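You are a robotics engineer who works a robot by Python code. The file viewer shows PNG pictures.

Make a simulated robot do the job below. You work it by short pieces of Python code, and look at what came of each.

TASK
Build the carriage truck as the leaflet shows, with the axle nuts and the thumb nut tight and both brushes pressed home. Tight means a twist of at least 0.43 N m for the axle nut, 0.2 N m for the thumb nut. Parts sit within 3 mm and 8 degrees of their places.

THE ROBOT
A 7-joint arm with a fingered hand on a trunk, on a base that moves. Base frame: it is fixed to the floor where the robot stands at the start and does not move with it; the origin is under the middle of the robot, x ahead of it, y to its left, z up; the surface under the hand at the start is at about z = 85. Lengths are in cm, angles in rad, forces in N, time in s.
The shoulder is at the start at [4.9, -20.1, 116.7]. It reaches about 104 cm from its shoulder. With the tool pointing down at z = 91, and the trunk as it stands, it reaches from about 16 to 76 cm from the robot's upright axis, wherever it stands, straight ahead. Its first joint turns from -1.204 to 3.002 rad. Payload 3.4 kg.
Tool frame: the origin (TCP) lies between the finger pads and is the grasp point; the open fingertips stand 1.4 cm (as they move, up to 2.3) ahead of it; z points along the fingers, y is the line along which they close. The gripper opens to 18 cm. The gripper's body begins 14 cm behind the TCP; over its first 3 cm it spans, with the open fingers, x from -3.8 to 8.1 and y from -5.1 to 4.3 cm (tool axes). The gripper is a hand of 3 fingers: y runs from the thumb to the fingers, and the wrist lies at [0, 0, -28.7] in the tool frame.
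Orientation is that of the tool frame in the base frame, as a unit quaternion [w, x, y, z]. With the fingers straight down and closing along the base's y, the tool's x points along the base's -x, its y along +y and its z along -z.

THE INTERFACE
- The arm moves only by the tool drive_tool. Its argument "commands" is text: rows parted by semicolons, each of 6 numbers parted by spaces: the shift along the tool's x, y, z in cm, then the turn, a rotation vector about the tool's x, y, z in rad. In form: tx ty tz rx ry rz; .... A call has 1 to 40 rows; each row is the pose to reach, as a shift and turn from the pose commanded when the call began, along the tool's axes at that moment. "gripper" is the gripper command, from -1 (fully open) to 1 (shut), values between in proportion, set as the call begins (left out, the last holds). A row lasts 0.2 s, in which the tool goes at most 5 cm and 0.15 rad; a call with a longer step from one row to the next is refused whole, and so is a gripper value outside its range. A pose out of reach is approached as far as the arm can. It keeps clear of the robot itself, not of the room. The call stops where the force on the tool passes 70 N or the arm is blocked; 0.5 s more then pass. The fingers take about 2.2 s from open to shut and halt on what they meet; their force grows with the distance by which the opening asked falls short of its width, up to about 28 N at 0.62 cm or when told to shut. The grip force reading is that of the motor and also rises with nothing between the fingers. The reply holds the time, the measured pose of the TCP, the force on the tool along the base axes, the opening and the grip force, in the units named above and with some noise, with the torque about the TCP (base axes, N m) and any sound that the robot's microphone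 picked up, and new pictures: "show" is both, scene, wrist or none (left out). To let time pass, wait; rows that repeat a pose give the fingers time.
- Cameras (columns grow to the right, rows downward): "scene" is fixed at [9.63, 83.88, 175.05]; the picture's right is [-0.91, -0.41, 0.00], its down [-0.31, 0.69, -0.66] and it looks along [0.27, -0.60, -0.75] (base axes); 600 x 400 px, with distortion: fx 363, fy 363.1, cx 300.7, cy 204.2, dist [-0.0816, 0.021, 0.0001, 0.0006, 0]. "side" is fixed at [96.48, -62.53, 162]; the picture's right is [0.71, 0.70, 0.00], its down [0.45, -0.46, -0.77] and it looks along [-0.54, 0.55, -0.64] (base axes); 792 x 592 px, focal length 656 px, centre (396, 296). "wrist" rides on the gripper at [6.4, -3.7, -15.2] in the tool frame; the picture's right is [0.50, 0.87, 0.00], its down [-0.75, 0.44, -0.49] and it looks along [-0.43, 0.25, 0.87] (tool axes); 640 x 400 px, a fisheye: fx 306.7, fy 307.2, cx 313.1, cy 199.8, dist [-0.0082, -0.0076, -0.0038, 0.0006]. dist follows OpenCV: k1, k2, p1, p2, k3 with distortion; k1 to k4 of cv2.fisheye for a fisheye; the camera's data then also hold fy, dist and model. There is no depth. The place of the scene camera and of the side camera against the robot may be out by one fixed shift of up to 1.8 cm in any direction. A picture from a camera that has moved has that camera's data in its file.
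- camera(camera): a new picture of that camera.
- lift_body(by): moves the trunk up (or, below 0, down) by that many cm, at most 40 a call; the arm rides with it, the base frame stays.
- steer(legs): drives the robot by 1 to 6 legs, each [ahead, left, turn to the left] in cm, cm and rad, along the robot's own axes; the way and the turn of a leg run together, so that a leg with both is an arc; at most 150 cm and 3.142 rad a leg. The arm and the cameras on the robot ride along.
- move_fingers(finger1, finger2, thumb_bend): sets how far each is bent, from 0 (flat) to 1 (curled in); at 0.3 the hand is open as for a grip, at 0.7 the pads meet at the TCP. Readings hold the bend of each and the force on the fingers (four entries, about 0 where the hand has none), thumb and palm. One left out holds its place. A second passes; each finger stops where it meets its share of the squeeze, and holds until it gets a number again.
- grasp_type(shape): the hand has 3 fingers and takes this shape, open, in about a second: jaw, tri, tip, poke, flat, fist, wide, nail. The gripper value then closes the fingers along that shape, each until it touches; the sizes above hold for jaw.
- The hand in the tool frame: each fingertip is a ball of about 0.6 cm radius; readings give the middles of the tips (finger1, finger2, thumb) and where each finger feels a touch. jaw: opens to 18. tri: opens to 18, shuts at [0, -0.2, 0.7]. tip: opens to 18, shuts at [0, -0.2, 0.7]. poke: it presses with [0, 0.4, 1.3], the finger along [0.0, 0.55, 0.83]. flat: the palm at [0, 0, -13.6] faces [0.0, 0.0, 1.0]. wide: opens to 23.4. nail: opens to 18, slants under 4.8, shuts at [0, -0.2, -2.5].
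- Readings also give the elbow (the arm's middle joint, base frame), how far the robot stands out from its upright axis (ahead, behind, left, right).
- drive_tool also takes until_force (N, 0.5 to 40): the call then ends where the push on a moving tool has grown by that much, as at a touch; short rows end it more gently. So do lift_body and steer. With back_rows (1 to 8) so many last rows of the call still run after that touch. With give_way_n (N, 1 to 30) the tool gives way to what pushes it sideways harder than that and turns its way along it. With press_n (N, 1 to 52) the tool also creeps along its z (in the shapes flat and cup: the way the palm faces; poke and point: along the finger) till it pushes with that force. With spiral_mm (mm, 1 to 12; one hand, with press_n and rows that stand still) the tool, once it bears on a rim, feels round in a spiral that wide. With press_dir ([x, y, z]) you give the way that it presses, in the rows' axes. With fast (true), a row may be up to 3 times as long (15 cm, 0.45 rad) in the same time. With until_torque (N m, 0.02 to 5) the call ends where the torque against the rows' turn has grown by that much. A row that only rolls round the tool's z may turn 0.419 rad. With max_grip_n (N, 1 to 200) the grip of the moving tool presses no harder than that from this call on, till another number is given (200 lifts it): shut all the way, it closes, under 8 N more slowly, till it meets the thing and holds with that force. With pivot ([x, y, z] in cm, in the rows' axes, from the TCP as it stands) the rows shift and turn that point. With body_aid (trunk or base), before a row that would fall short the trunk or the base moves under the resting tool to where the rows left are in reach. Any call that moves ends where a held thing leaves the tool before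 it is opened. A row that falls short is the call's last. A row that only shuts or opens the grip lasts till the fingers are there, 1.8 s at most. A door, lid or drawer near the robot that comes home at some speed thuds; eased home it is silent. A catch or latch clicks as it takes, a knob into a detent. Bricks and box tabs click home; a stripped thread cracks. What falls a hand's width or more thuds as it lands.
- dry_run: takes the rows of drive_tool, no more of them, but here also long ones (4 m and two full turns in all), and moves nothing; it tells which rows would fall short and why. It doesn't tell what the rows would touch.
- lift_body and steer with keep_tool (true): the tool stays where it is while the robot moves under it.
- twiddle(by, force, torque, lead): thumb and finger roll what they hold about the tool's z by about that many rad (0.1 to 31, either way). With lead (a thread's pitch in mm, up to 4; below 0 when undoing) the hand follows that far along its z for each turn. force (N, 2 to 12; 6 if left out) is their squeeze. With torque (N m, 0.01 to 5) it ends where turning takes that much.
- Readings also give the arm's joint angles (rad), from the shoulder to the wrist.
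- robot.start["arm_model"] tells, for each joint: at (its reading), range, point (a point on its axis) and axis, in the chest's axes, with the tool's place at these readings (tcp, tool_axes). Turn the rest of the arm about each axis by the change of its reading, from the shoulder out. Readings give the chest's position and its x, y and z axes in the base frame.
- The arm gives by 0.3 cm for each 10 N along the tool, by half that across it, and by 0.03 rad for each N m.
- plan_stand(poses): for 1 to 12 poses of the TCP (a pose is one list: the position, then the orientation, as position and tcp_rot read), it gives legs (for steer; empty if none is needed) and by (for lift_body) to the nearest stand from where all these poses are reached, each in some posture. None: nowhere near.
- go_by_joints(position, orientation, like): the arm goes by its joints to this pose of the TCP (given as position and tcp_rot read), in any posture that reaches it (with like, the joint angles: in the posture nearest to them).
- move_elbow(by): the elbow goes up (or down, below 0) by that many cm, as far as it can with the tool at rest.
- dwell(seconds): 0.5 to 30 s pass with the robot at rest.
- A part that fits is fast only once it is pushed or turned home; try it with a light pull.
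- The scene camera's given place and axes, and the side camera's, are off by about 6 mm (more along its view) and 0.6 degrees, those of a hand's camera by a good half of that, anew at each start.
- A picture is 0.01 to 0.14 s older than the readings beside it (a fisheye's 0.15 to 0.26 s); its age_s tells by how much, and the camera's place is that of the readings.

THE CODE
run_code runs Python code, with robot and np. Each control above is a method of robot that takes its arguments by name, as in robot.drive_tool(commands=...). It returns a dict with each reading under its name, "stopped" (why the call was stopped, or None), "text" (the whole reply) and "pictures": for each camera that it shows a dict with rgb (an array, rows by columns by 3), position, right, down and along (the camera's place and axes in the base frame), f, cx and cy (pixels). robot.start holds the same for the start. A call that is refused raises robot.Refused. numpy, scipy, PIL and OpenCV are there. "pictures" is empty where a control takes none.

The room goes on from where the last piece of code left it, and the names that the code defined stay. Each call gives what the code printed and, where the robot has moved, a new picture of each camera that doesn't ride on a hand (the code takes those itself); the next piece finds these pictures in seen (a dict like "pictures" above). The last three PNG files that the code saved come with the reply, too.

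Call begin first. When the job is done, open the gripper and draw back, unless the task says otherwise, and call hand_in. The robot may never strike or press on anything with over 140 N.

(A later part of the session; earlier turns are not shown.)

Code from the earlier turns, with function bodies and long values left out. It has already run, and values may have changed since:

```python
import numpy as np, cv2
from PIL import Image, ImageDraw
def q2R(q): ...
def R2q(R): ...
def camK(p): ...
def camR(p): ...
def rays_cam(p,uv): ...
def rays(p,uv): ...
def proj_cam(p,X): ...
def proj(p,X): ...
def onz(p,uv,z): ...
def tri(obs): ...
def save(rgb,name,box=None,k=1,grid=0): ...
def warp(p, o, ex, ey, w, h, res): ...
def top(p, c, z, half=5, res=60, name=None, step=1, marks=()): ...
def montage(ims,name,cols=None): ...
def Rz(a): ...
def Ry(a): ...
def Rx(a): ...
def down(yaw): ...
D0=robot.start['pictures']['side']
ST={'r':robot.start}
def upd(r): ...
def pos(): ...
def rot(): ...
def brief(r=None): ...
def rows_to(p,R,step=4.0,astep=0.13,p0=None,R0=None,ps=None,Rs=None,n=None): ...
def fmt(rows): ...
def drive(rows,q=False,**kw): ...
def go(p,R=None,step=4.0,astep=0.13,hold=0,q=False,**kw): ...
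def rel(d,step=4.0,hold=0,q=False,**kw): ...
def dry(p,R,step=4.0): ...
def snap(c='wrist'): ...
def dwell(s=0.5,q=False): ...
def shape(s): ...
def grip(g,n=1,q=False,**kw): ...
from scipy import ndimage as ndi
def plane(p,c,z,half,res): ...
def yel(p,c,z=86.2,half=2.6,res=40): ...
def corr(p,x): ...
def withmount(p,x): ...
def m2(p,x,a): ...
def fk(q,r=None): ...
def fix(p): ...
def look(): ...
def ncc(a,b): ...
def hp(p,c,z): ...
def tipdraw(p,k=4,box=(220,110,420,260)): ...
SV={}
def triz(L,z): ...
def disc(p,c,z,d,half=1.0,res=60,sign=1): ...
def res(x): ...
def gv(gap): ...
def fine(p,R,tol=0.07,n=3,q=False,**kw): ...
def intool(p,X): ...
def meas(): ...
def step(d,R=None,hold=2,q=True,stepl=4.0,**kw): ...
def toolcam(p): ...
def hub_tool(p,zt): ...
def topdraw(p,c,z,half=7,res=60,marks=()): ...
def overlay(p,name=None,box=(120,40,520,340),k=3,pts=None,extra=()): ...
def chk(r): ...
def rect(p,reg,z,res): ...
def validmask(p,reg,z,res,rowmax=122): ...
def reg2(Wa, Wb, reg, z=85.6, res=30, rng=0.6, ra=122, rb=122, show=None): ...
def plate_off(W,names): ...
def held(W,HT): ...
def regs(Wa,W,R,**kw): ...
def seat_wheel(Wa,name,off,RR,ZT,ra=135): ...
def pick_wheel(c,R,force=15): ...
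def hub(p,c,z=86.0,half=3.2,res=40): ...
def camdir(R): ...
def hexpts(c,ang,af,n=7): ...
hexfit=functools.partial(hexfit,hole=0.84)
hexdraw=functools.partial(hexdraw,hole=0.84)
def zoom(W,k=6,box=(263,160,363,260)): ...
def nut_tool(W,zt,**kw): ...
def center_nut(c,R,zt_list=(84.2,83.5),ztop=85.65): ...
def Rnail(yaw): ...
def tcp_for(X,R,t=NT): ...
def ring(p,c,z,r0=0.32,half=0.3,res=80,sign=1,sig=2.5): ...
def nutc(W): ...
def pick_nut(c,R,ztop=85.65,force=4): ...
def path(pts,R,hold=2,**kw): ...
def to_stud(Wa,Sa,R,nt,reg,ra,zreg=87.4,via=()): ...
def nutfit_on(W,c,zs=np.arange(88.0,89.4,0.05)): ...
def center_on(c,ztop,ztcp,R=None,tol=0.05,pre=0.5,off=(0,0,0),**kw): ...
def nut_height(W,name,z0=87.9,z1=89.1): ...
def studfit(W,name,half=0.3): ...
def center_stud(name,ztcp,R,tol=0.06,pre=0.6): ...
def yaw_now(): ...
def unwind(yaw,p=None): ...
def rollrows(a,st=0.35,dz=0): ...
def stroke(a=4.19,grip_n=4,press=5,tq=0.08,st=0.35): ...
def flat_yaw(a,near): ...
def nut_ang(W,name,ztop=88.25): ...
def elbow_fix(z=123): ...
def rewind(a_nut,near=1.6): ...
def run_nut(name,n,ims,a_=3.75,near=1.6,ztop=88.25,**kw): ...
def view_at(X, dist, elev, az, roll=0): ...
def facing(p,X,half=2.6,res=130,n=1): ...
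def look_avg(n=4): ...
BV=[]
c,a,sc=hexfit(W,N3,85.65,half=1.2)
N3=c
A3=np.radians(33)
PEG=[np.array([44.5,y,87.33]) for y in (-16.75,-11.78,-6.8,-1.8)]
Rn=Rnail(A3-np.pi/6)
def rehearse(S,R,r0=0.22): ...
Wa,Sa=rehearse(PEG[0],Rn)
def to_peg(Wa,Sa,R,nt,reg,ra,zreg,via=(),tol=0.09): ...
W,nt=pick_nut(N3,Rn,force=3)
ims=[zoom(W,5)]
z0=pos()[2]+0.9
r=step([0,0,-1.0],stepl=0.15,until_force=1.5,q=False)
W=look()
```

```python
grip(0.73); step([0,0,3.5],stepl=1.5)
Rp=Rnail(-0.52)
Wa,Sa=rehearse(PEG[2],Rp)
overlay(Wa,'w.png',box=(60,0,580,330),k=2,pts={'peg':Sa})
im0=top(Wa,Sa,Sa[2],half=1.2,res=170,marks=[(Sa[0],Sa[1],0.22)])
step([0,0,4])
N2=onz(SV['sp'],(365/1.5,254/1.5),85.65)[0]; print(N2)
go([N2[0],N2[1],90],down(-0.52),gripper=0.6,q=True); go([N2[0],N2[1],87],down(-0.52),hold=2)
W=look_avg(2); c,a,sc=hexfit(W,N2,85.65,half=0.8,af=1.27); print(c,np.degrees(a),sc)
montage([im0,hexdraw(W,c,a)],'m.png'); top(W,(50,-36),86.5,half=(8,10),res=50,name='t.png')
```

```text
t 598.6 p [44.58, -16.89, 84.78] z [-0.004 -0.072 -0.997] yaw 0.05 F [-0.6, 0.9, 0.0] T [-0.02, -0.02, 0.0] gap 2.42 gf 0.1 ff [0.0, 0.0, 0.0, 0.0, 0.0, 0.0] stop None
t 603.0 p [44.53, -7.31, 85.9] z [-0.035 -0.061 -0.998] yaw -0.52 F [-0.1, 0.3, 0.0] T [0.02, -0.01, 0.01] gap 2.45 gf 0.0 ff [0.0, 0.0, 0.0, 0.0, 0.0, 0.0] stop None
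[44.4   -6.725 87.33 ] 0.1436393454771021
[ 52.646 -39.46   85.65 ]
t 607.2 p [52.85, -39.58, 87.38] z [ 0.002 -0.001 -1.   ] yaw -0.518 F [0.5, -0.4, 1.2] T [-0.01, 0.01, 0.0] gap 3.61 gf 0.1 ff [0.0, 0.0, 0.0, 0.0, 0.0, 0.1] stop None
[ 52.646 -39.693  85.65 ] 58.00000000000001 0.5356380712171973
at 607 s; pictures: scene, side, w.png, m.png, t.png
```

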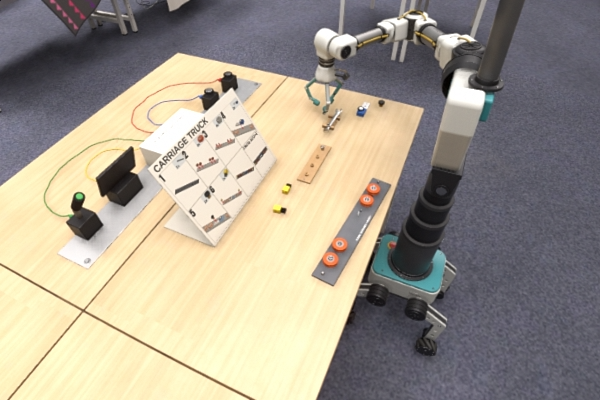

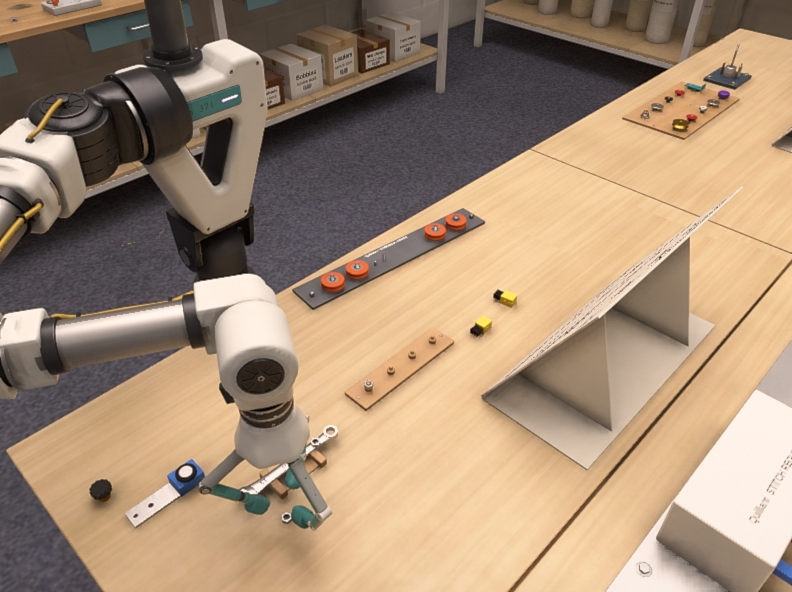

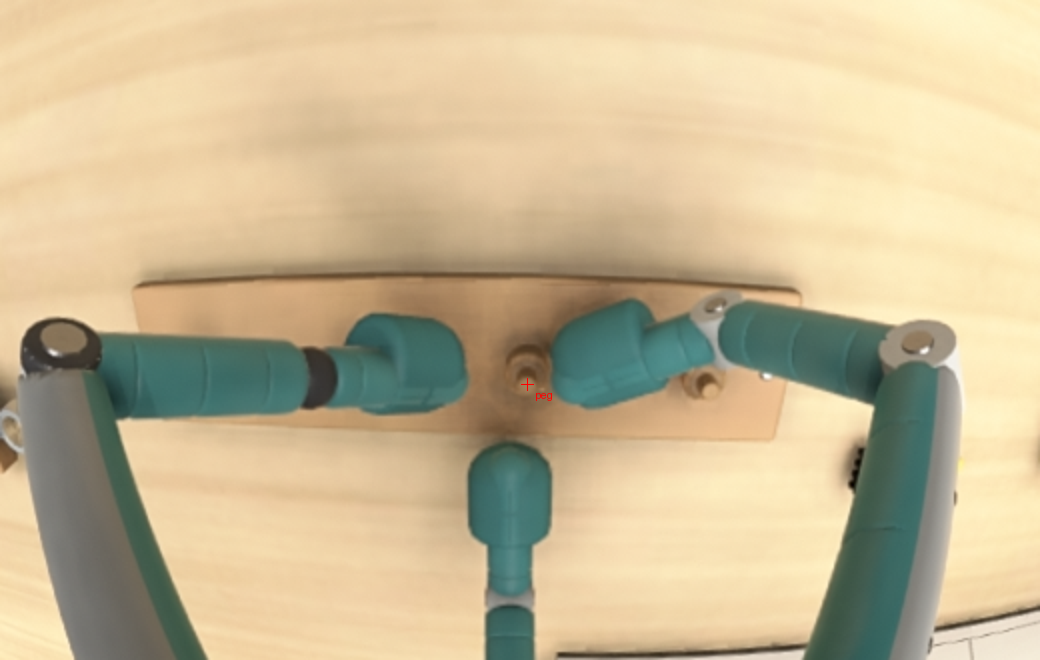

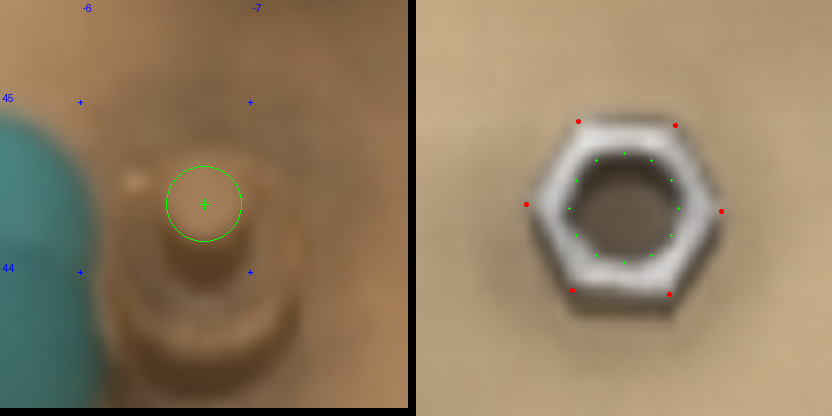

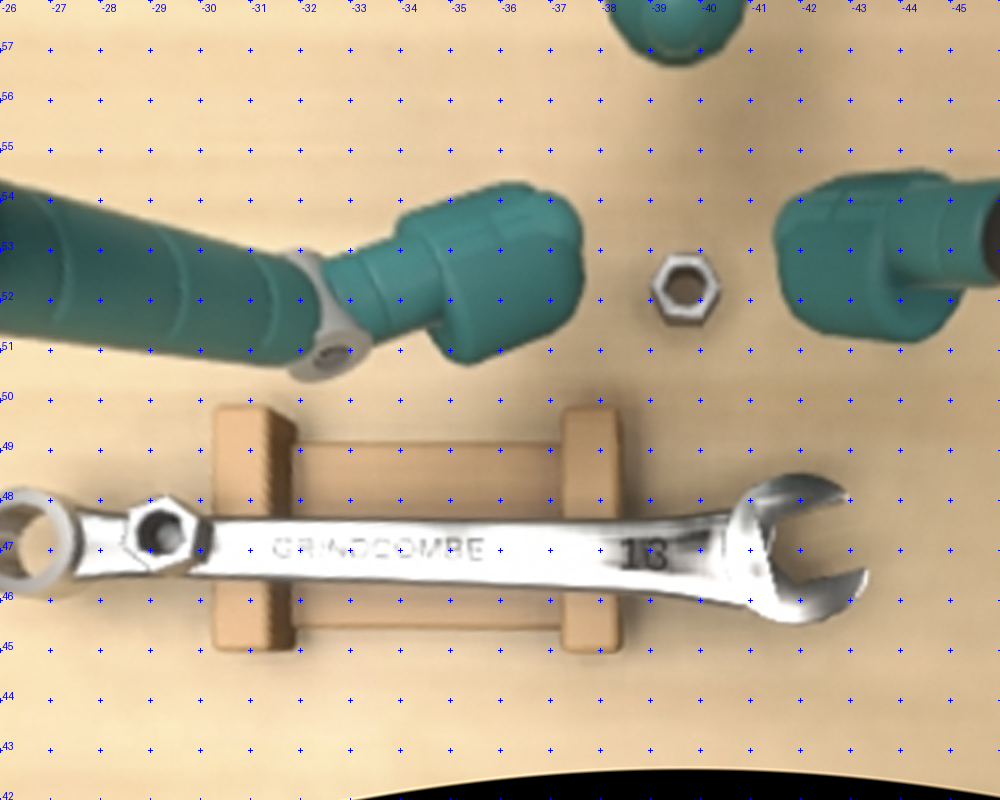

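```python
def woodmask(p):
    a=ndi.gaussian_filter(p['rgb'].astype(float),(1,1,0)); R_,G_,B_=a[...,0],a[...,1],a[...,2]
    m=((R_-B_)/(R_+10)>0.17)&(R_>G_)
    m=ndi.binary_opening(ndi.binary_closing(m,iterations=4),iterations=2)
    return ndi.binary_erosion(m,iterations=3)
def reg3(Wa,Wb,reg,z,maskf=woodmask,res=25,rng=0.6,show=None):
    def prep(W):
        I=np.log(rect(W,reg,z,res).astype(np.float32).mean(2)+20)
        q=dict(W); q['rgb']=(maskf(W)*255).astype(np.uint8); m=(rect(q,reg,z,res)>250).astype(np.float32)
        g=lambda s_: ndi.gaussian_filter(I*m,s_)/(ndi.gaussian_filter(m,s_)+1e-6)
        return ((g(1.2)-g(4))*m).astype(np.float32),m
    A,ma=prep(Wa); B,mb=prep(Wb); k=int(rng*res)
    pad=lambda X: np.pad(X,k)
    cc=lambda X,Y: cv2.matchTemplate(pad(Y),X,cv2.TM_CCORR)
    S=cc(A,B)/np.sqrt(cc(A*A,mb)*cc(ma,B*B)+1e-12)
    i,j=np.unravel_index(np.argmax(S),S.shape)
    sub=lambda a,b,c: 0.5*(a-c)/(a-2*b+c)
    di=sub(*S[i-1:i+2,j]) if 0<i<2*k else 0; dj=sub(*S[i,j-1:j+2]) if 0<j<2*k else 0
    if show: montage([Image.fromarray(np.clip(128+X*600,0,255).astype(np.uint8)) for X in (A,B)],show,1)
    return np.array([-(i+di-k)/res,-(j+dj-k)/res,0]),float(S.max())
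def to_peg(Wa,Sa,R,nt,regf,via=(),tol=0.09,rot_first=True):
    p0=pos(); hi=tcp_for(Sa+[0,0,1.5],R,nt); lo=tcp_for(Sa+[0,0,1.05],R,nt)
    pts=[(p0+[0,0,0.8],0.8)]
    for v in via: pts.append((v,3.0))
    pl=np.array(pts[-1][0]); pts+=[([pl[0],pl[1],hi[2]],1.5),(hi,2.5),(lo,0.3)]
    r=chk(path(pts,R))
    for it in range(3):
        W=look(); dd,sc=regf(Wa,W)
        e=Sa+dd-(W['TP']+W['TR']@nt); print('err',e,round(sc,2),ST['r']['finger_gap'])
        if np.hypot(*e[:2])<tol: break
        e[2]=0; chk(step(e,hold=1))
    return W,e
regf=lambda A,B: reg3(A,B,(41,48,-4,2.5),86.0,show='a.png')
print(regf(Wa,Wa))
Rn=Rnail(np.radians(-31))
W,nt=pick_nut(c,Rn,force=3); ims=[zoom(W,5)]
z0=pos()[2]+0.9
W,e=to_peg(Wa,Sa,Rp,nt,regf,via=[[56,-39,z0],[56,-24,z0],[53,-11,z0]]); ims.append(zoom(W,5))
r=step([0,0,-1.0],stepl=0.15,until_force=1.5,q=False)
W=look(); ims.append(zoom(W,5)); print(W['TP']+W['TR']@nt, r.get('touch'))
montage(ims,'m.png')
```

```text
(array([-0., -0.,  0.]), 1.0)
 nut [ 0.006  0.03  -0.296] 52 0.45
[2.0, 1.4, 0.0, 0.0, 0.0, 0.0] [[1.26, 0.98, -1.89], [-1.13, 0.88, -1.87], None]
t 616.2 p [52.52, -39.73, 83.01] z [-0.032 -0.062 -0.998] yaw -0.543 F [-0.7, 0.1, 4.7] T [0.05, -0.01, 0.0] gap 1.15 gf 3.2 ff [4.5, 4.4, 0.0, 0.0, 3.8, 0.0] stop None
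[[0.96, 0.59, -2.59], [-1.01, 0.5, -2.68], [-0.04, -1.12, -2.54]] [[0.95, 0.74, -2.3], [-0.91, 0.59, -2.31], [0.0, -0.82, -2.29]]
 held at [ 0.031  0.015 -2.627] 56 0.40823066467198466
t 620.9 p [44.39, -6.84, 85.97] z [-0.034 -0.057 -0.998] yaw -0.518 F [-0.1, -0.5, 0.1] T [-0.02, 0.03, 0.0] gap 1.08 gf 3.0 ff [1.6, 1.9, 0.1, 0.0, 1.5, 0.0] stop None
err [-0.018 -0.035 -1.283] 0.93 1.08
t 622.9 p [44.4, -6.89, 84.97] z [-0.034 -0.057 -0.998] yaw -0.518 F [-0.4, -0.3, 1.5] T [-0.03, 0.02, 0.03] gap 1.07 gf 2.5 ff [2.4, 2.1, 0.0, 0.1, 2.2, 0.0] stop None
[44.455 -6.71  87.549] [[0.59, 0.27, -2.54], [-0.55, 0.31, -2.51], [0.07, -0.64, -2.5]]
at 623 s; pictures: scene, side, a.png, m.png
```

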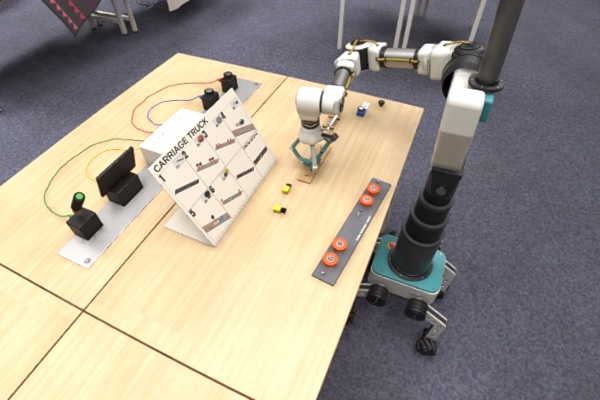

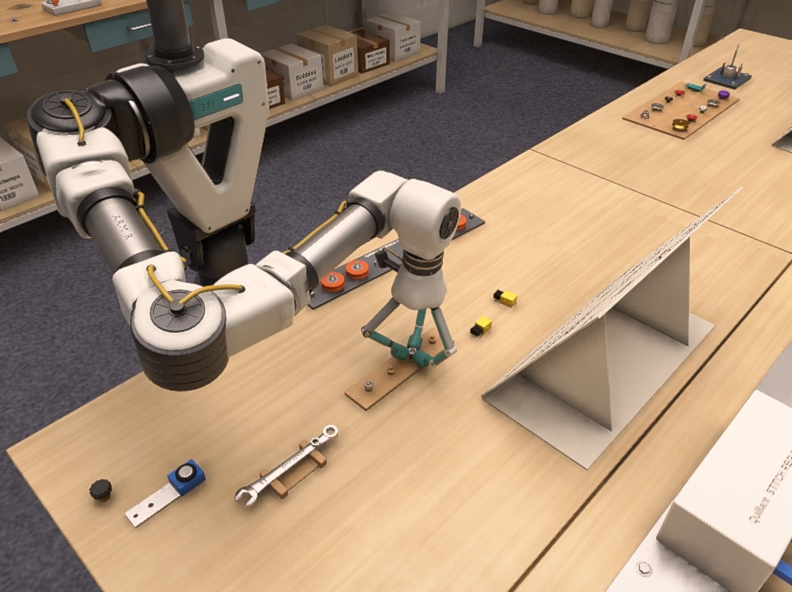

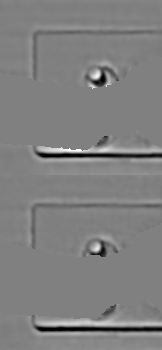

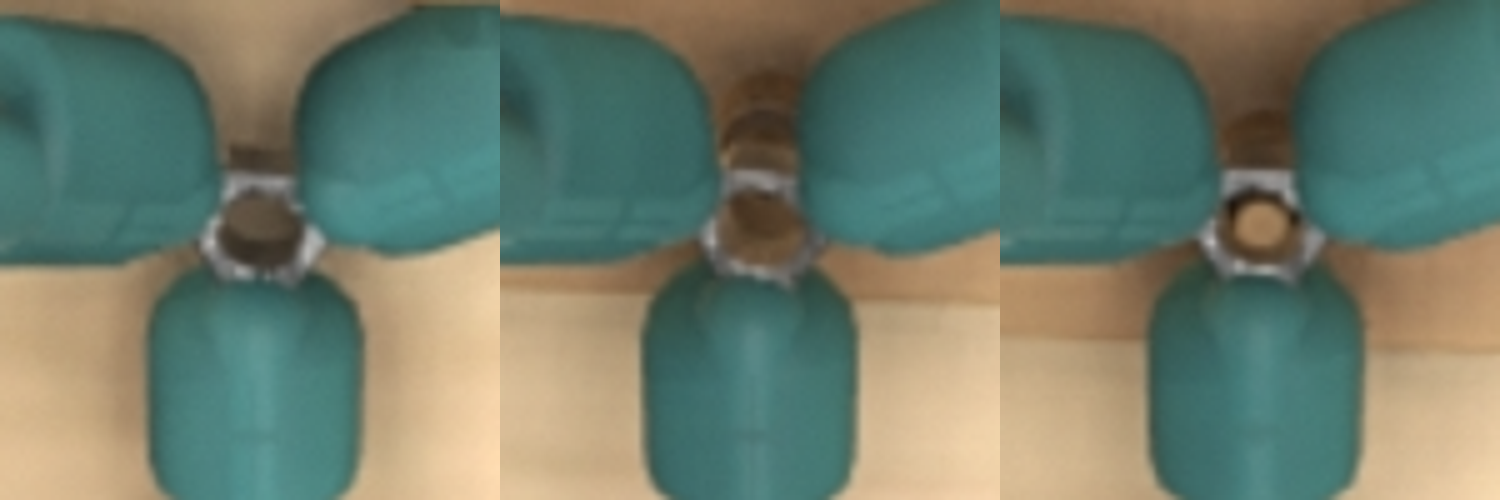

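```python
step([0,0,-0.3],stepl=0.1,until_force=1.5); grip(0.73); step([0,0,5],stepl=1.5)
grip(0.5,q=True)
SP=[]
for (x,y,z,yaw) in [(50,-30,90,-0.52),(49,-37,90,-0.52),(47,-33,90,1.05),(46,-24,90,1.05),(47,-31,90,-2.1),(47,-40,90,-2.1)]:
    if abs(yaw-yaw_now())>2: unwind(yaw)
    go([x,y,z],down(yaw),hold=2,q=True); SP.append(look_avg(2))
montage([top(w,(47,-34),87,half=(3.2,11),res=42) for w in SP],'m.png',2)
```

```text
t 625.4 p [44.46, -6.92, 84.76] z [-0.034 -0.057 -0.998] yaw -0.518 F [0.7, -0.2, 0.1] T [0.01, -0.01, 0.0] gap 2.41 gf 0.1 ff [0.1, 0.0, 0.0, 0.0, 0.0, 0.1] stop None
t 641.7 p [46.27, -23.9, 89.7] z [-0.002 -0.004 -1.   ] yaw -2.094 F [0.3, -0.4, 0.3] T [-0.04, 0.02, -0.01] gap 4.55 gf 0.1 ff [0.0, 0.0, 0.0, 0.0, 0.0, 0.1] stop None
[1.34, 0.745, -1.337, 2.267, 1.431, -1.738, 2.014] [33.41, -57.73, 113.29]
at 644 s; pictures: scene, side, m.png
```

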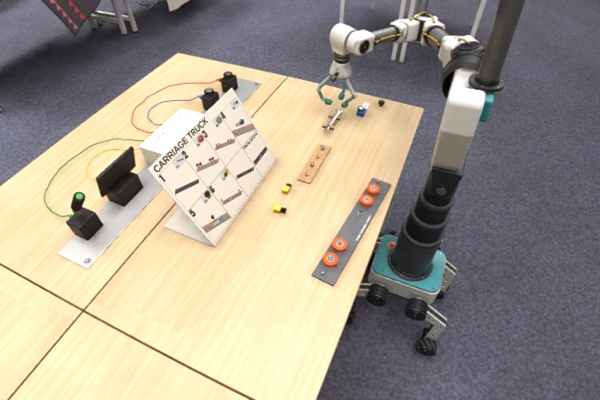

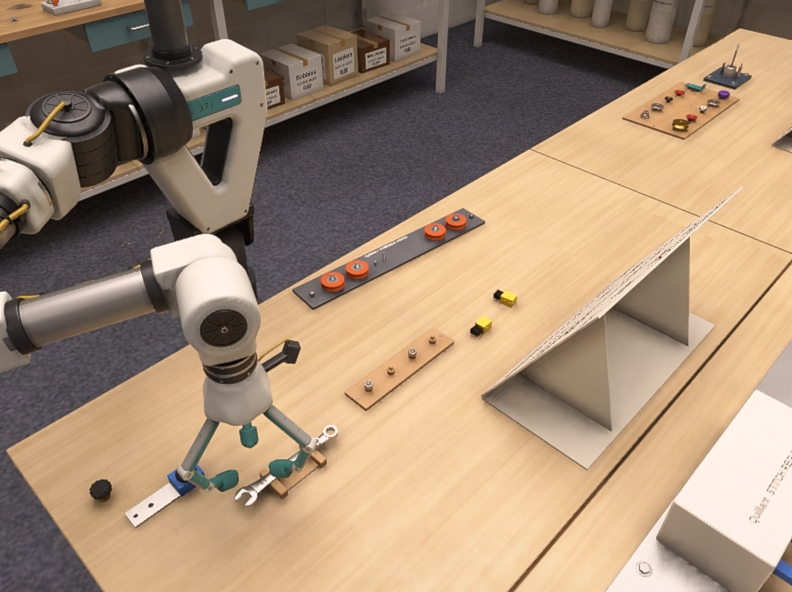

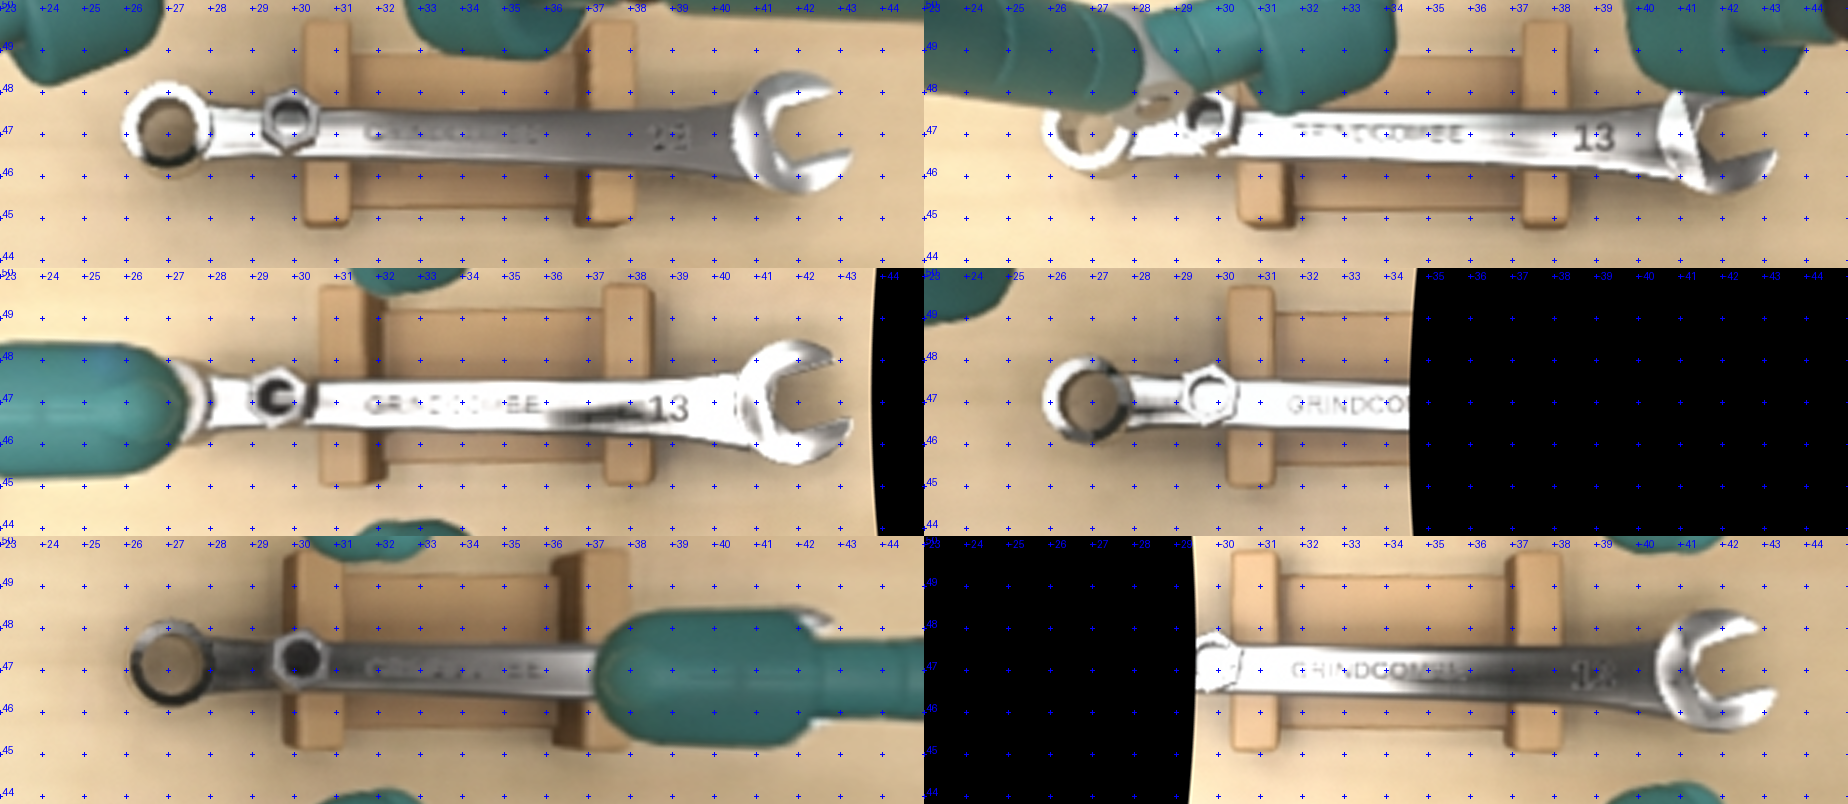

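```python
X,e=triz([(SP[0],(47.45,-29.9)),(SP[2],(47.12,-29.55)),(SP[3],(47.2,-29.75)),(SP[4],(47.25,-30.1))],87); print(X,e)
N4=X
for w in (SP[0],SP[4]): print(hexfit(w,X,X[2],af=1.27))
unwind(-0.52); elbow_fix()
TILT=0.13; Rp=Rnail(-0.52)
go(tcp_for(PEG[1]+[0,0,6],Rp),Rp,q=True)
Wa,Sa=rehearse(PEG[1],Rp)
regf=lambda A,B: reg3(A,B,(41,48,-21,2.5),86.0,show='a.png'); print(regf(Wa,Wa))
im0=top(Wa,Sa,Sa[2],half=1.2,res=170,marks=[(Sa[0],Sa[1],0.22)])
step([0,0,4])
Rn=Rnail(0.0)
go(tcp_for(N4+[0,0,4],Rn),Rn,q=True); go(tcp_for(N4+[0,0,1.5],Rn),Rn,hold=2)
W=look_avg(2); c,a,sc=hexfit(W,N4,N4[2],half=0.5,af=1.27); print(c,np.degrees(a),sc)
montage([im0,hexdraw(W,c,a)],'m.png')
```

```text
[ 47.197 -29.88   87.631] [0.0751222194247526, 0.09049058884763478, 0.06821988619853384, 0.0352815278037883]
(array([ 46.963, -29.896,  87.631]), 0.06981317007977318, 0.4516990978979723)
(array([ 47.263, -29.93 ,  87.631]), 0.3839724354387525, 0.48666652673454514)
t 647.4 p [47.18, -39.93, 90.19] z [ 0.001  0.002 -1.   ] yaw -0.514 F [0.6, -0.3, 0.6] T [0.01, 0.02, -0.04] gap 4.55 gf 0.1 ff [0.0, 0.1, 0.0, 0.1, 0.0, 0.0] stop None
[1.358, 1.127, -1.316, 2.274, 1.484, -1.653, 0.077] [22.76, -67.48, 116.58]
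t 653.4 p [44.45, -12.1, 85.97] z [-0.064 -0.111 -0.992] yaw -0.519 F [0.5, 0.7, -0.1] T [-0.01, 0.01, 0.0] gap 2.49 gf 0.2 ff [0.0, 0.0, 0.1, 0.1, 0.0, 0.0] stop None
[ 44.475 -11.73   87.33 ] 0.137712972542298
(array([-0., -0.,  0.]), 1.0)
t 657.0 p [47.07, -30.17, 86.54] z [-0.002 -0.134 -0.991] yaw 0.002 F [0.0, -0.2, 0.1] T [0.01, -0.03, 0.0] gap 2.48 gf 0.1 ff [0.0, 0.0, 0.0, 0.0, 0.0, 0.0] stop None
[ 46.947 -29.83   87.631] 18.0 0.5789336852253966
at 657 s; pictures: scene, side, a.png, m.png
```

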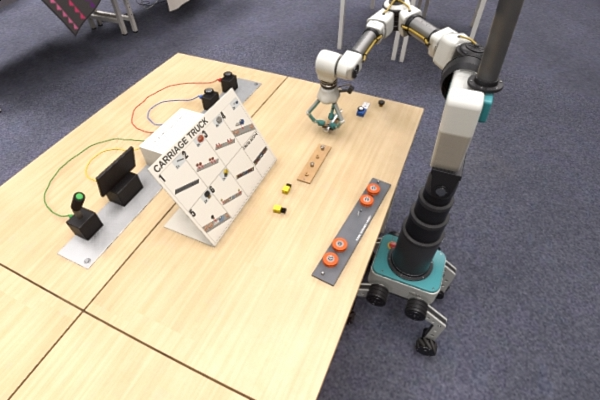

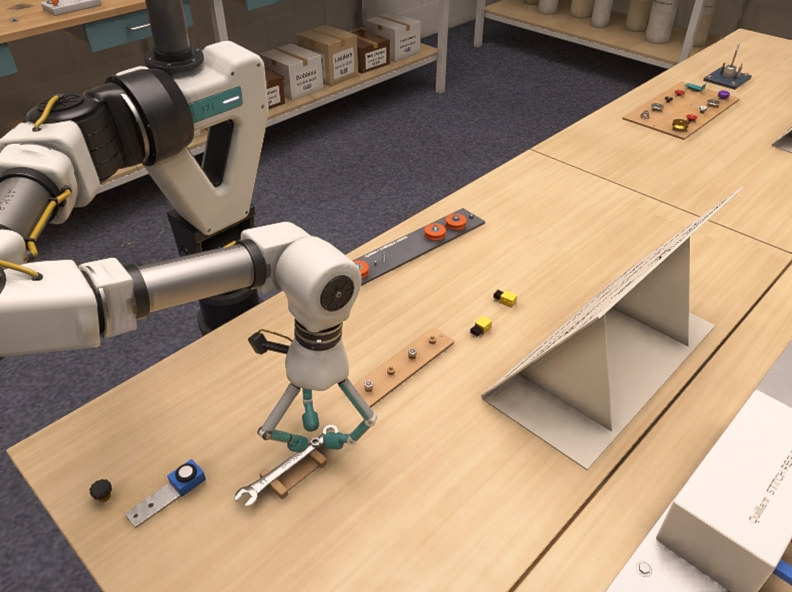

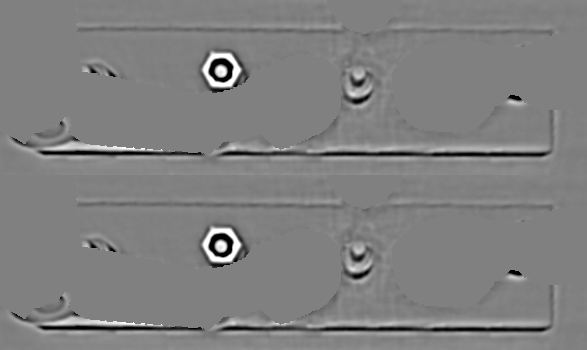

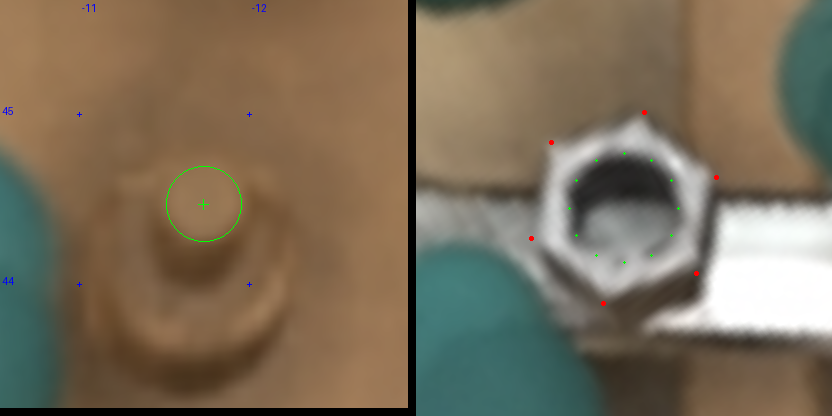

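```python
Rn=Rnail(np.radians(-10)); ztop=87.63
for h in (0.9,0.35):
    W=look(); c,a,sc=hexfit(W,c,ztop,half=0.25); step(c+[0,0,h]-nutc(W),Rn,until_force=1.5)
for it in range(3):
    W=look(); c,a,sc=hexfit(W,c,ztop,half=0.25); e=c-nutc(W); print(' nut',e,round(np.degrees(a)),round(sc,2))
    if np.hypot(*e[:2])<0.06: break
    e[2]=0; step(e*0.8)
ims=[zoom(W,5,(263,150,363,250))]
grip(0.79,q=True)
r=step([0,0,-0.7],stepl=0.07,until_force=1.2,q=False); print(r.get('touch'))
W=look(); c,a,sc=hexfit(W,c,ztop,half=0.25); print(c-nutc(W),intool(W,c),round(np.degrees(a))); ims.append(zoom(W,5,(263,150,363,250)))
montage(ims,'m.png')
```

```text
nut [ 0.003  0.107 -0.507] 22 0.55
 nut [ 0.054  0.023 -0.548] 22 0.57
t 663.3 p [47.06, -30.17, 84.84] z [-0.023 -0.124 -0.992] yaw -0.177 F [-0.4, 0.1, 0.3] T [-0.03, -0.01, 0.0] gap 1.91 gf 0.1 ff [0.1, 0.1, 0.0, 0.0, 0.0, 0.2] stop None
None
[ 0.082 -0.037  0.213] [-0.087 -0.029 -2.758] 20
at 663 s; pictures: scene, side, m.png
```

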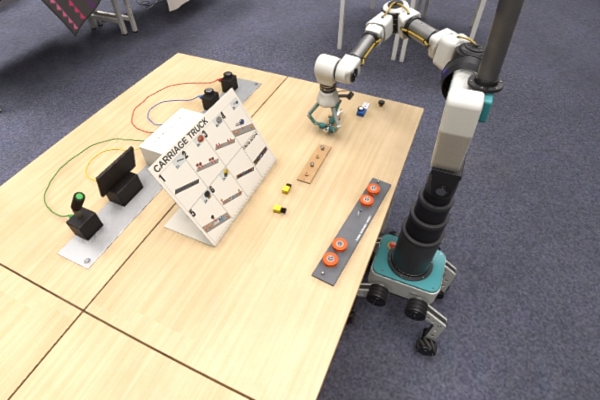

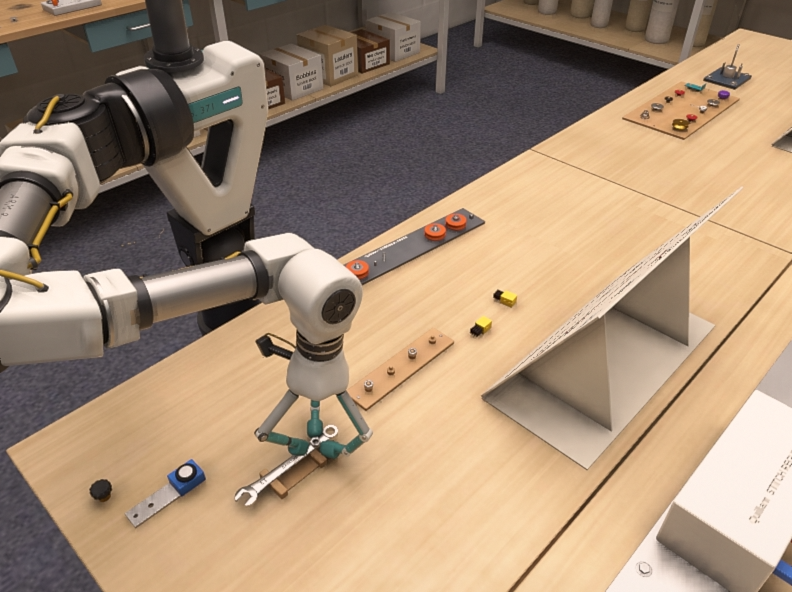

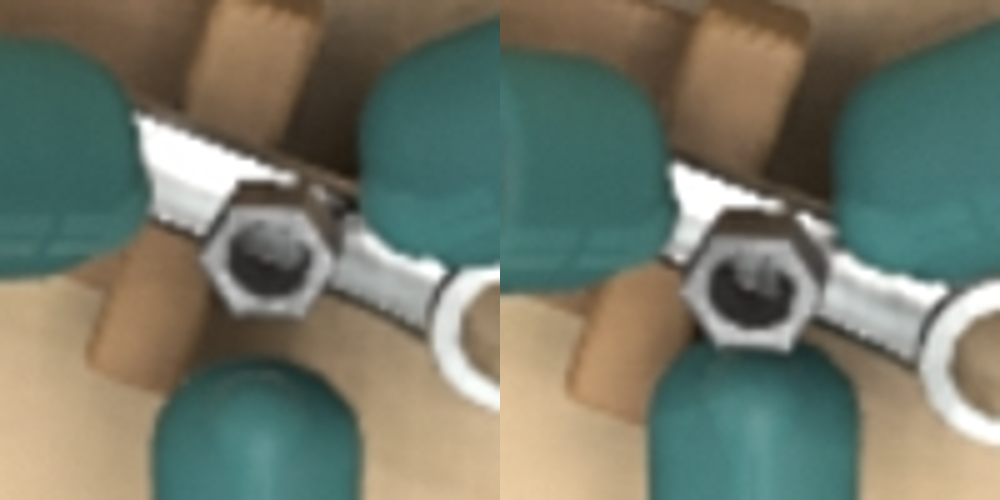

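```python
e=c-nutc(W); e[2]=0; step(e*0.7)
r=step([0,0,-0.15],stepl=0.05,until_force=1.2,q=False); print(r.get('touch'))
r=drive([np.zeros(6)]*4,gripper=1,max_grip_n=3); print(r['fingertips'],r.get('touch'))
W=look(); c,a,sc=hexfit(W,c,ztop,half=0.25); nt=intool(W,c); print(nt,round(np.degrees(a))); ims=[zoom(W,5,(263,150,363,250))]
r=step([0,0,0.5],q=False); print(r.get('touch'))
W=look(); ims.append(zoom(W,5,(263,150,363,250))); print(nut_tool(W,nt[2]))
if 0.9<r['finger_gap']<1.4:
    W,e=to_peg(Wa,Sa,Rp,nt,regf); ims.append(zoom(W,5,(263,150,363,250)))
    r=step([0,0,-1.15],stepl=0.15,until_force=1.5,q=False)
    W=look(); ims.append(zoom(W,5,(263,150,363,250))); print(W['TP']+W['TR']@nt, r.get('touch'))
montage(ims,'m.png')
```

```text
t 665.4 p [47.08, -30.22, 84.79] z [-0.021 -0.126 -0.992] yaw -0.175 F [-0.4, -0.6, 0.1] T [0.0, -0.05, 0.0] gap 1.91 gf 0.0 ff [0.1, 0.0, 0.1, 0.1, 0.9, 0.0] stop stopped in row 4: the force on the tool changed by as much as was asked; the commanded pose now lies on the row's line, as far along as the tool got
[None, None, [-0.32, -1.52, -1.75]]
t 666.7 p [47.05, -30.2, 84.85] z [-0.021 -0.126 -0.992] yaw -0.175 F [-0.4, 0.4, 1.6] T [0.02, 0.02, 0.0] gap 0.97 gf 3.2 ff [4.2, 4.5, 0.1, 0.0, 1.5, 0.0] stop None
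[[1.26, 0.64, -2.49], [-1.1, 0.46, -2.34], [0.04, -0.93, -2.47]] [[0.81, 0.62, -2.06], [-0.64, 0.5, -2.06], [0.03, -0.33, -2.47]]
[ 0.178  0.211 -2.775] 14
t 667.7 p [46.92, -30.12, 85.38] z [-0.021 -0.126 -0.992] yaw -0.175 F [-0.5, 0.2, -0.4] T [-0.03, -0.01, 0.01] gap 0.89 gf 2.7 ff [4.2, 4.6, 0.0, 0.0, 1.3, 0.1] stop None
[[0.84, 0.7, -2.01], [-0.59, 0.57, -1.94], [-0.04, -0.39, -2.46]]
(array([ 0.2  ,  0.25 , -2.775]), 0.5585053606381855, 0.5341565284075787)
at 668 s; pictures: scene, side, m.png
```

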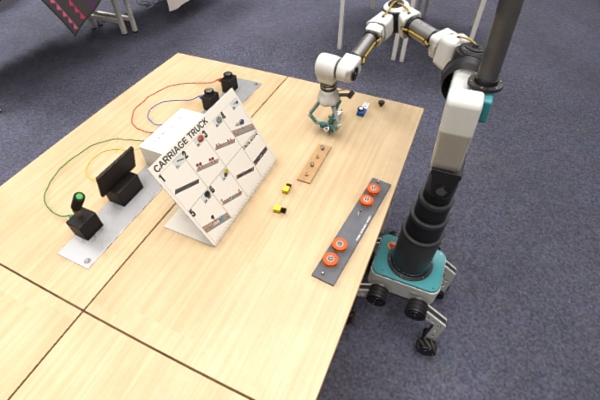

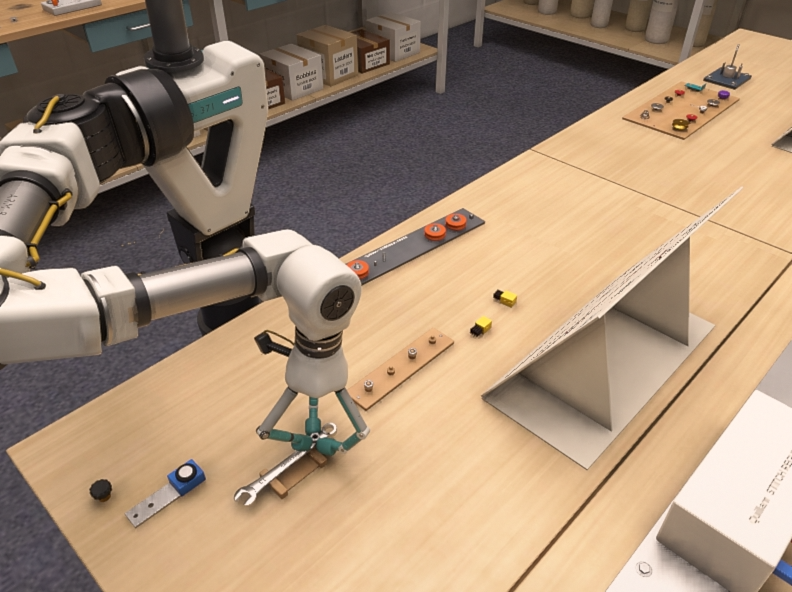

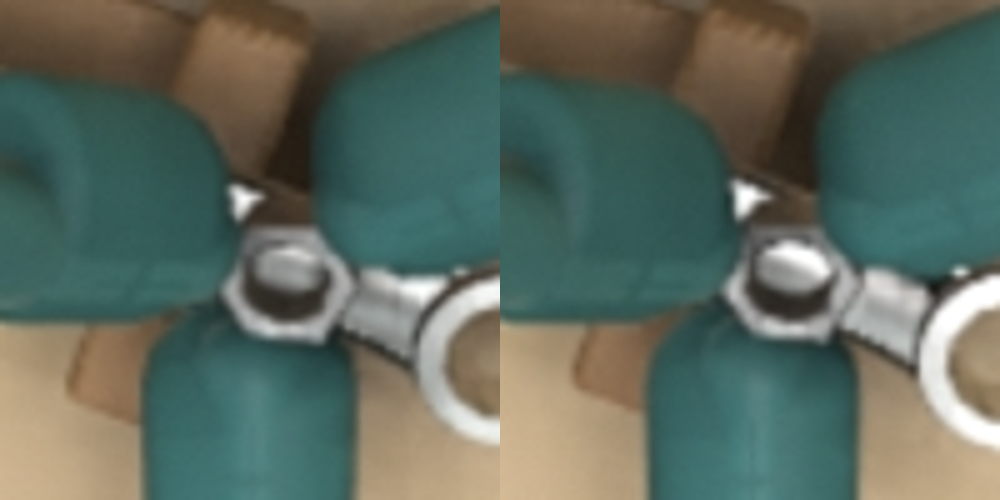

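```python
r=step([0,0,-0.6],stepl=0.08,until_force=1.0,q=False)
grip(0.76); 
W=look(); c,a,sc=hexfit(W,c,ztop,half=0.35); print(c-nutc(W),intool(W,c),round(np.degrees(a))); ims=[zoom(W,5,(263,150,363,250))]
step([0,0,0.6])
W=look(); c,a,sc=hexfit(W,c,ztop,half=0.35); print(c-nutc(W),intool(W,c),round(np.degrees(a))); ims.append(hexdraw(W,c,a,half=2,res=125))
montage(ims,'m.png')
```

```text
t 670.0 p [46.89, -30.25, 84.94] z [-0.021 -0.126 -0.992] yaw -0.175 F [0.2, 0.7, 0.1] T [0.01, 0.01, 0.01] gap 0.89 gf 3.0 ff [4.8, 5.2, 0.0, 0.1, 1.2, 0.0] stop stopped in row 8: the force on the tool changed by as much as was asked; the commanded pose now lies on the row's line, as far along as the tool got
t 671.1 p [46.94, -30.26, 84.91] z [-0.021 -0.126 -0.992] yaw -0.175 F [0.1, -0.2, -0.8] T [0.0, 0.01, 0.02] gap 2.17 gf 0.1 ff [0.0, 0.0, 0.0, 0.0, 0.0, 0.0] stop None
[-0.161  0.259  0.196] [ 0.204  0.22  -2.774] 18
[-0.171  0.24  -0.527] [ 0.211  0.292 -2.054] 22
at 672 s; pictures: scene, side, m.png
```

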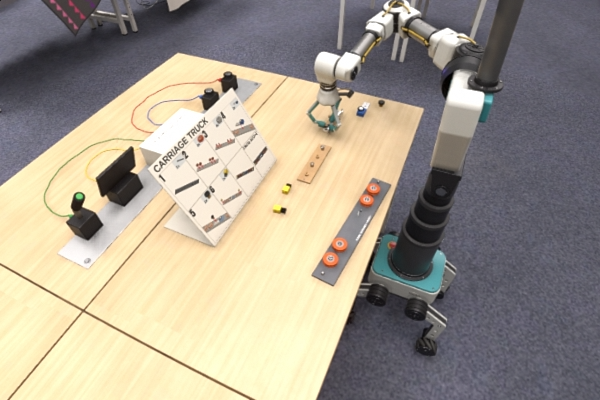

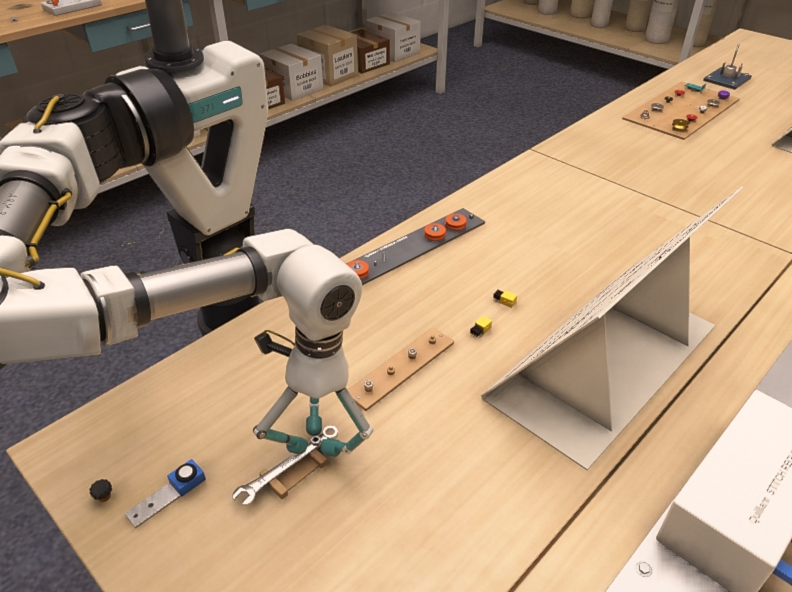

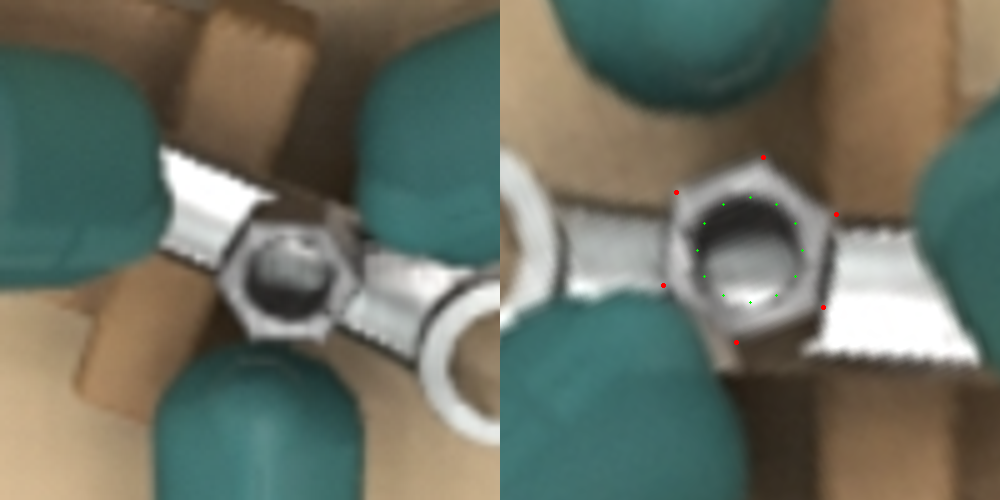

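```python
TILT=0.075; Rp=Rnail(-0.52); Rn=Rnail(np.radians(-6)); ztop=87.58
go(tcp_for(c+[0,0,0.6],Rn),Rn,hold=2,q=True)
for it in range(3):
    W=look(); c,a,sc=hexfit(W,c,ztop,half=0.3); e=c-nutc(W); print(' nut',e,round(np.degrees(a)),round(sc,2))
    if it and np.hypot(*e[:2])<0.06: break
    e[2]=e[2]+0.3 if it==0 else 0; step(e*0.85)
grip(0.79,q=True)
r=step([0,0,-0.7],stepl=0.05,until_force=1.2,q=False); print(r.get('touch'))
W=look(); c,a,sc=hexfit(W,c,ztop,half=0.25); print(c-nutc(W),intool(W,c),round(np.degrees(a))); ims=[zoom(W,5,(263,150,363,250))]
r=drive([np.zeros(6)]*4,gripper=1,max_grip_n=3); print(r['fingertips'],r.get('touch'))
W=look(); c,a,sc=hexfit(W,c,ztop,half=0.25); nt=intool(W,c); print(nt,round(np.degrees(a))); ims.append(zoom(W,5,(263,150,363,250)))
montage(ims,'m.png')
```

```text
nut [ 0.094  0.218 -0.692] 22 0.59
 nut [ 0.003 -0.067 -0.38 ] 20 0.62
 nut [-0.056 -0.057 -0.38 ] 20 0.6
t 678.2 p [46.92, -29.72, 84.92] z [-0.012 -0.069 -0.998] yaw -0.106 F [0.7, 0.5, 0.4] T [-0.03, -0.01, 0.01] gap 1.86 gf 0.1 ff [0.1, 0.0, 0.0, 0.0, 0.6, 0.1] stop stopped in row 10: the force on the tool changed by as much as was asked; the commanded pose now lies on the row's line, as far along as the tool got
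[None, None, [-0.31, -1.49, -1.82]]
[ 0.028 -0.155  0.098] [-0.045 -0.138 -2.637] 22
t 679.3 p [46.91, -29.73, 84.93] z [-0.012 -0.069 -0.998] yaw -0.106 F [-0.7, -0.1, 1.4] T [-0.01, 0.01, 0.02] gap 1.09 gf 2.8 ff [2.0, 2.3, 0.0, 0.1, 2.6, 0.1] stop None
[[1.01, 0.64, -2.55], [-0.99, 0.58, -2.47], [-0.01, -1.14, -2.5]] [[0.65, 0.27, -2.62], [-0.52, 0.33, -2.51], [-0.11, -0.66, -2.25]]
[ 0.031  0.032 -2.642] 22
at 679 s; pictures: scene, side, m.png
```

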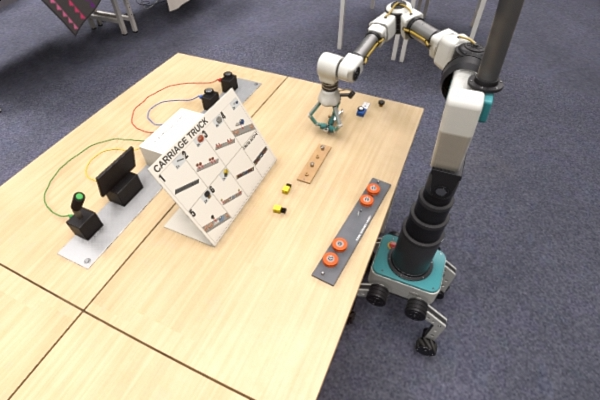

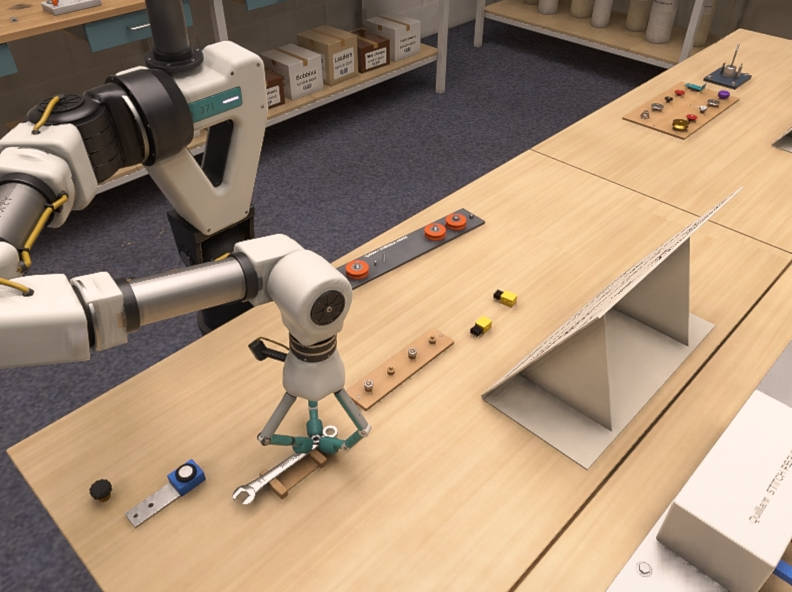

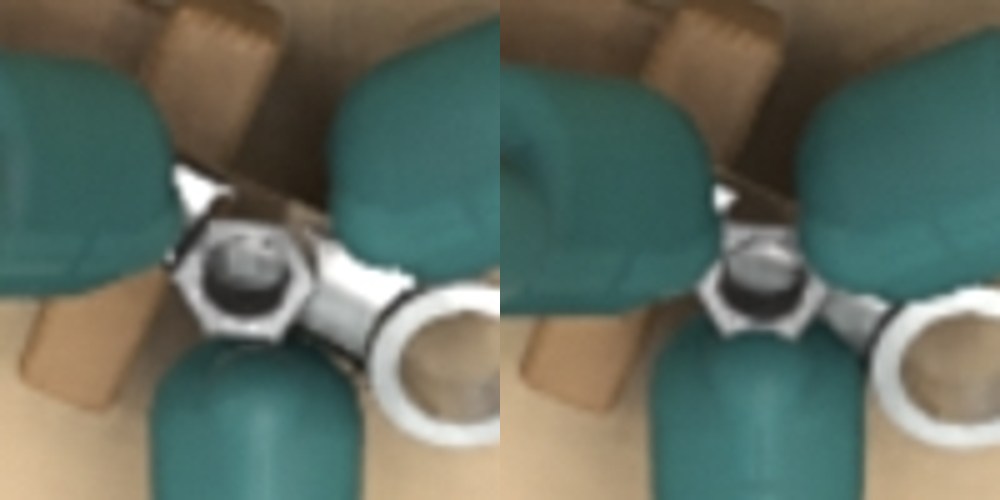

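```python
W,e=to_peg(Wa,Sa,Rp,nt,regf); ims=[zoom(W,5,(263,150,363,250))]
r=step([0,0,-1.15],stepl=0.15,until_force=1.5,q=False)
W=look(); ims.append(zoom(W,5,(263,150,363,250))); print(W['TP']+W['TR']@nt, r.get('touch'))
montage(ims,'m.png')
```

```text
t 682.8 p [44.42, -12.19, 85.68] z [-0.038 -0.066 -0.997] yaw -0.516 F [0.0, -0.4, 0.1] T [0.01, 0.01, 0.0] gap 1.08 gf 3.1 ff [2.0, 1.8, 0.0, 0.0, 1.7, 0.1] stop None
err [ 0.001  0.193 -0.915] 0.85 1.08
err [ 0.039  0.01  -0.922] 0.83 1.08
t 685.8 p [44.26, -11.98, 84.76] z [-0.038 -0.066 -0.997] yaw -0.516 F [0.9, 0.1, 0.3] T [0.03, 0.0, -0.01] gap 1.04 gf 2.8 ff [2.2, 2.3, 0.0, 0.1, 2.3, 0.1] stop stopped in row 9: the force on the tool changed by as much as was asked; the commanded pose now lies on the row's line, as far along as the tool got
[ 44.354 -11.692  87.383] [[0.57, 0.33, -2.55], [-0.6, 0.33, -2.52], [0.0, -0.63, -2.48]]
at 686 s; pictures: scene, side, a.png, m.png
```

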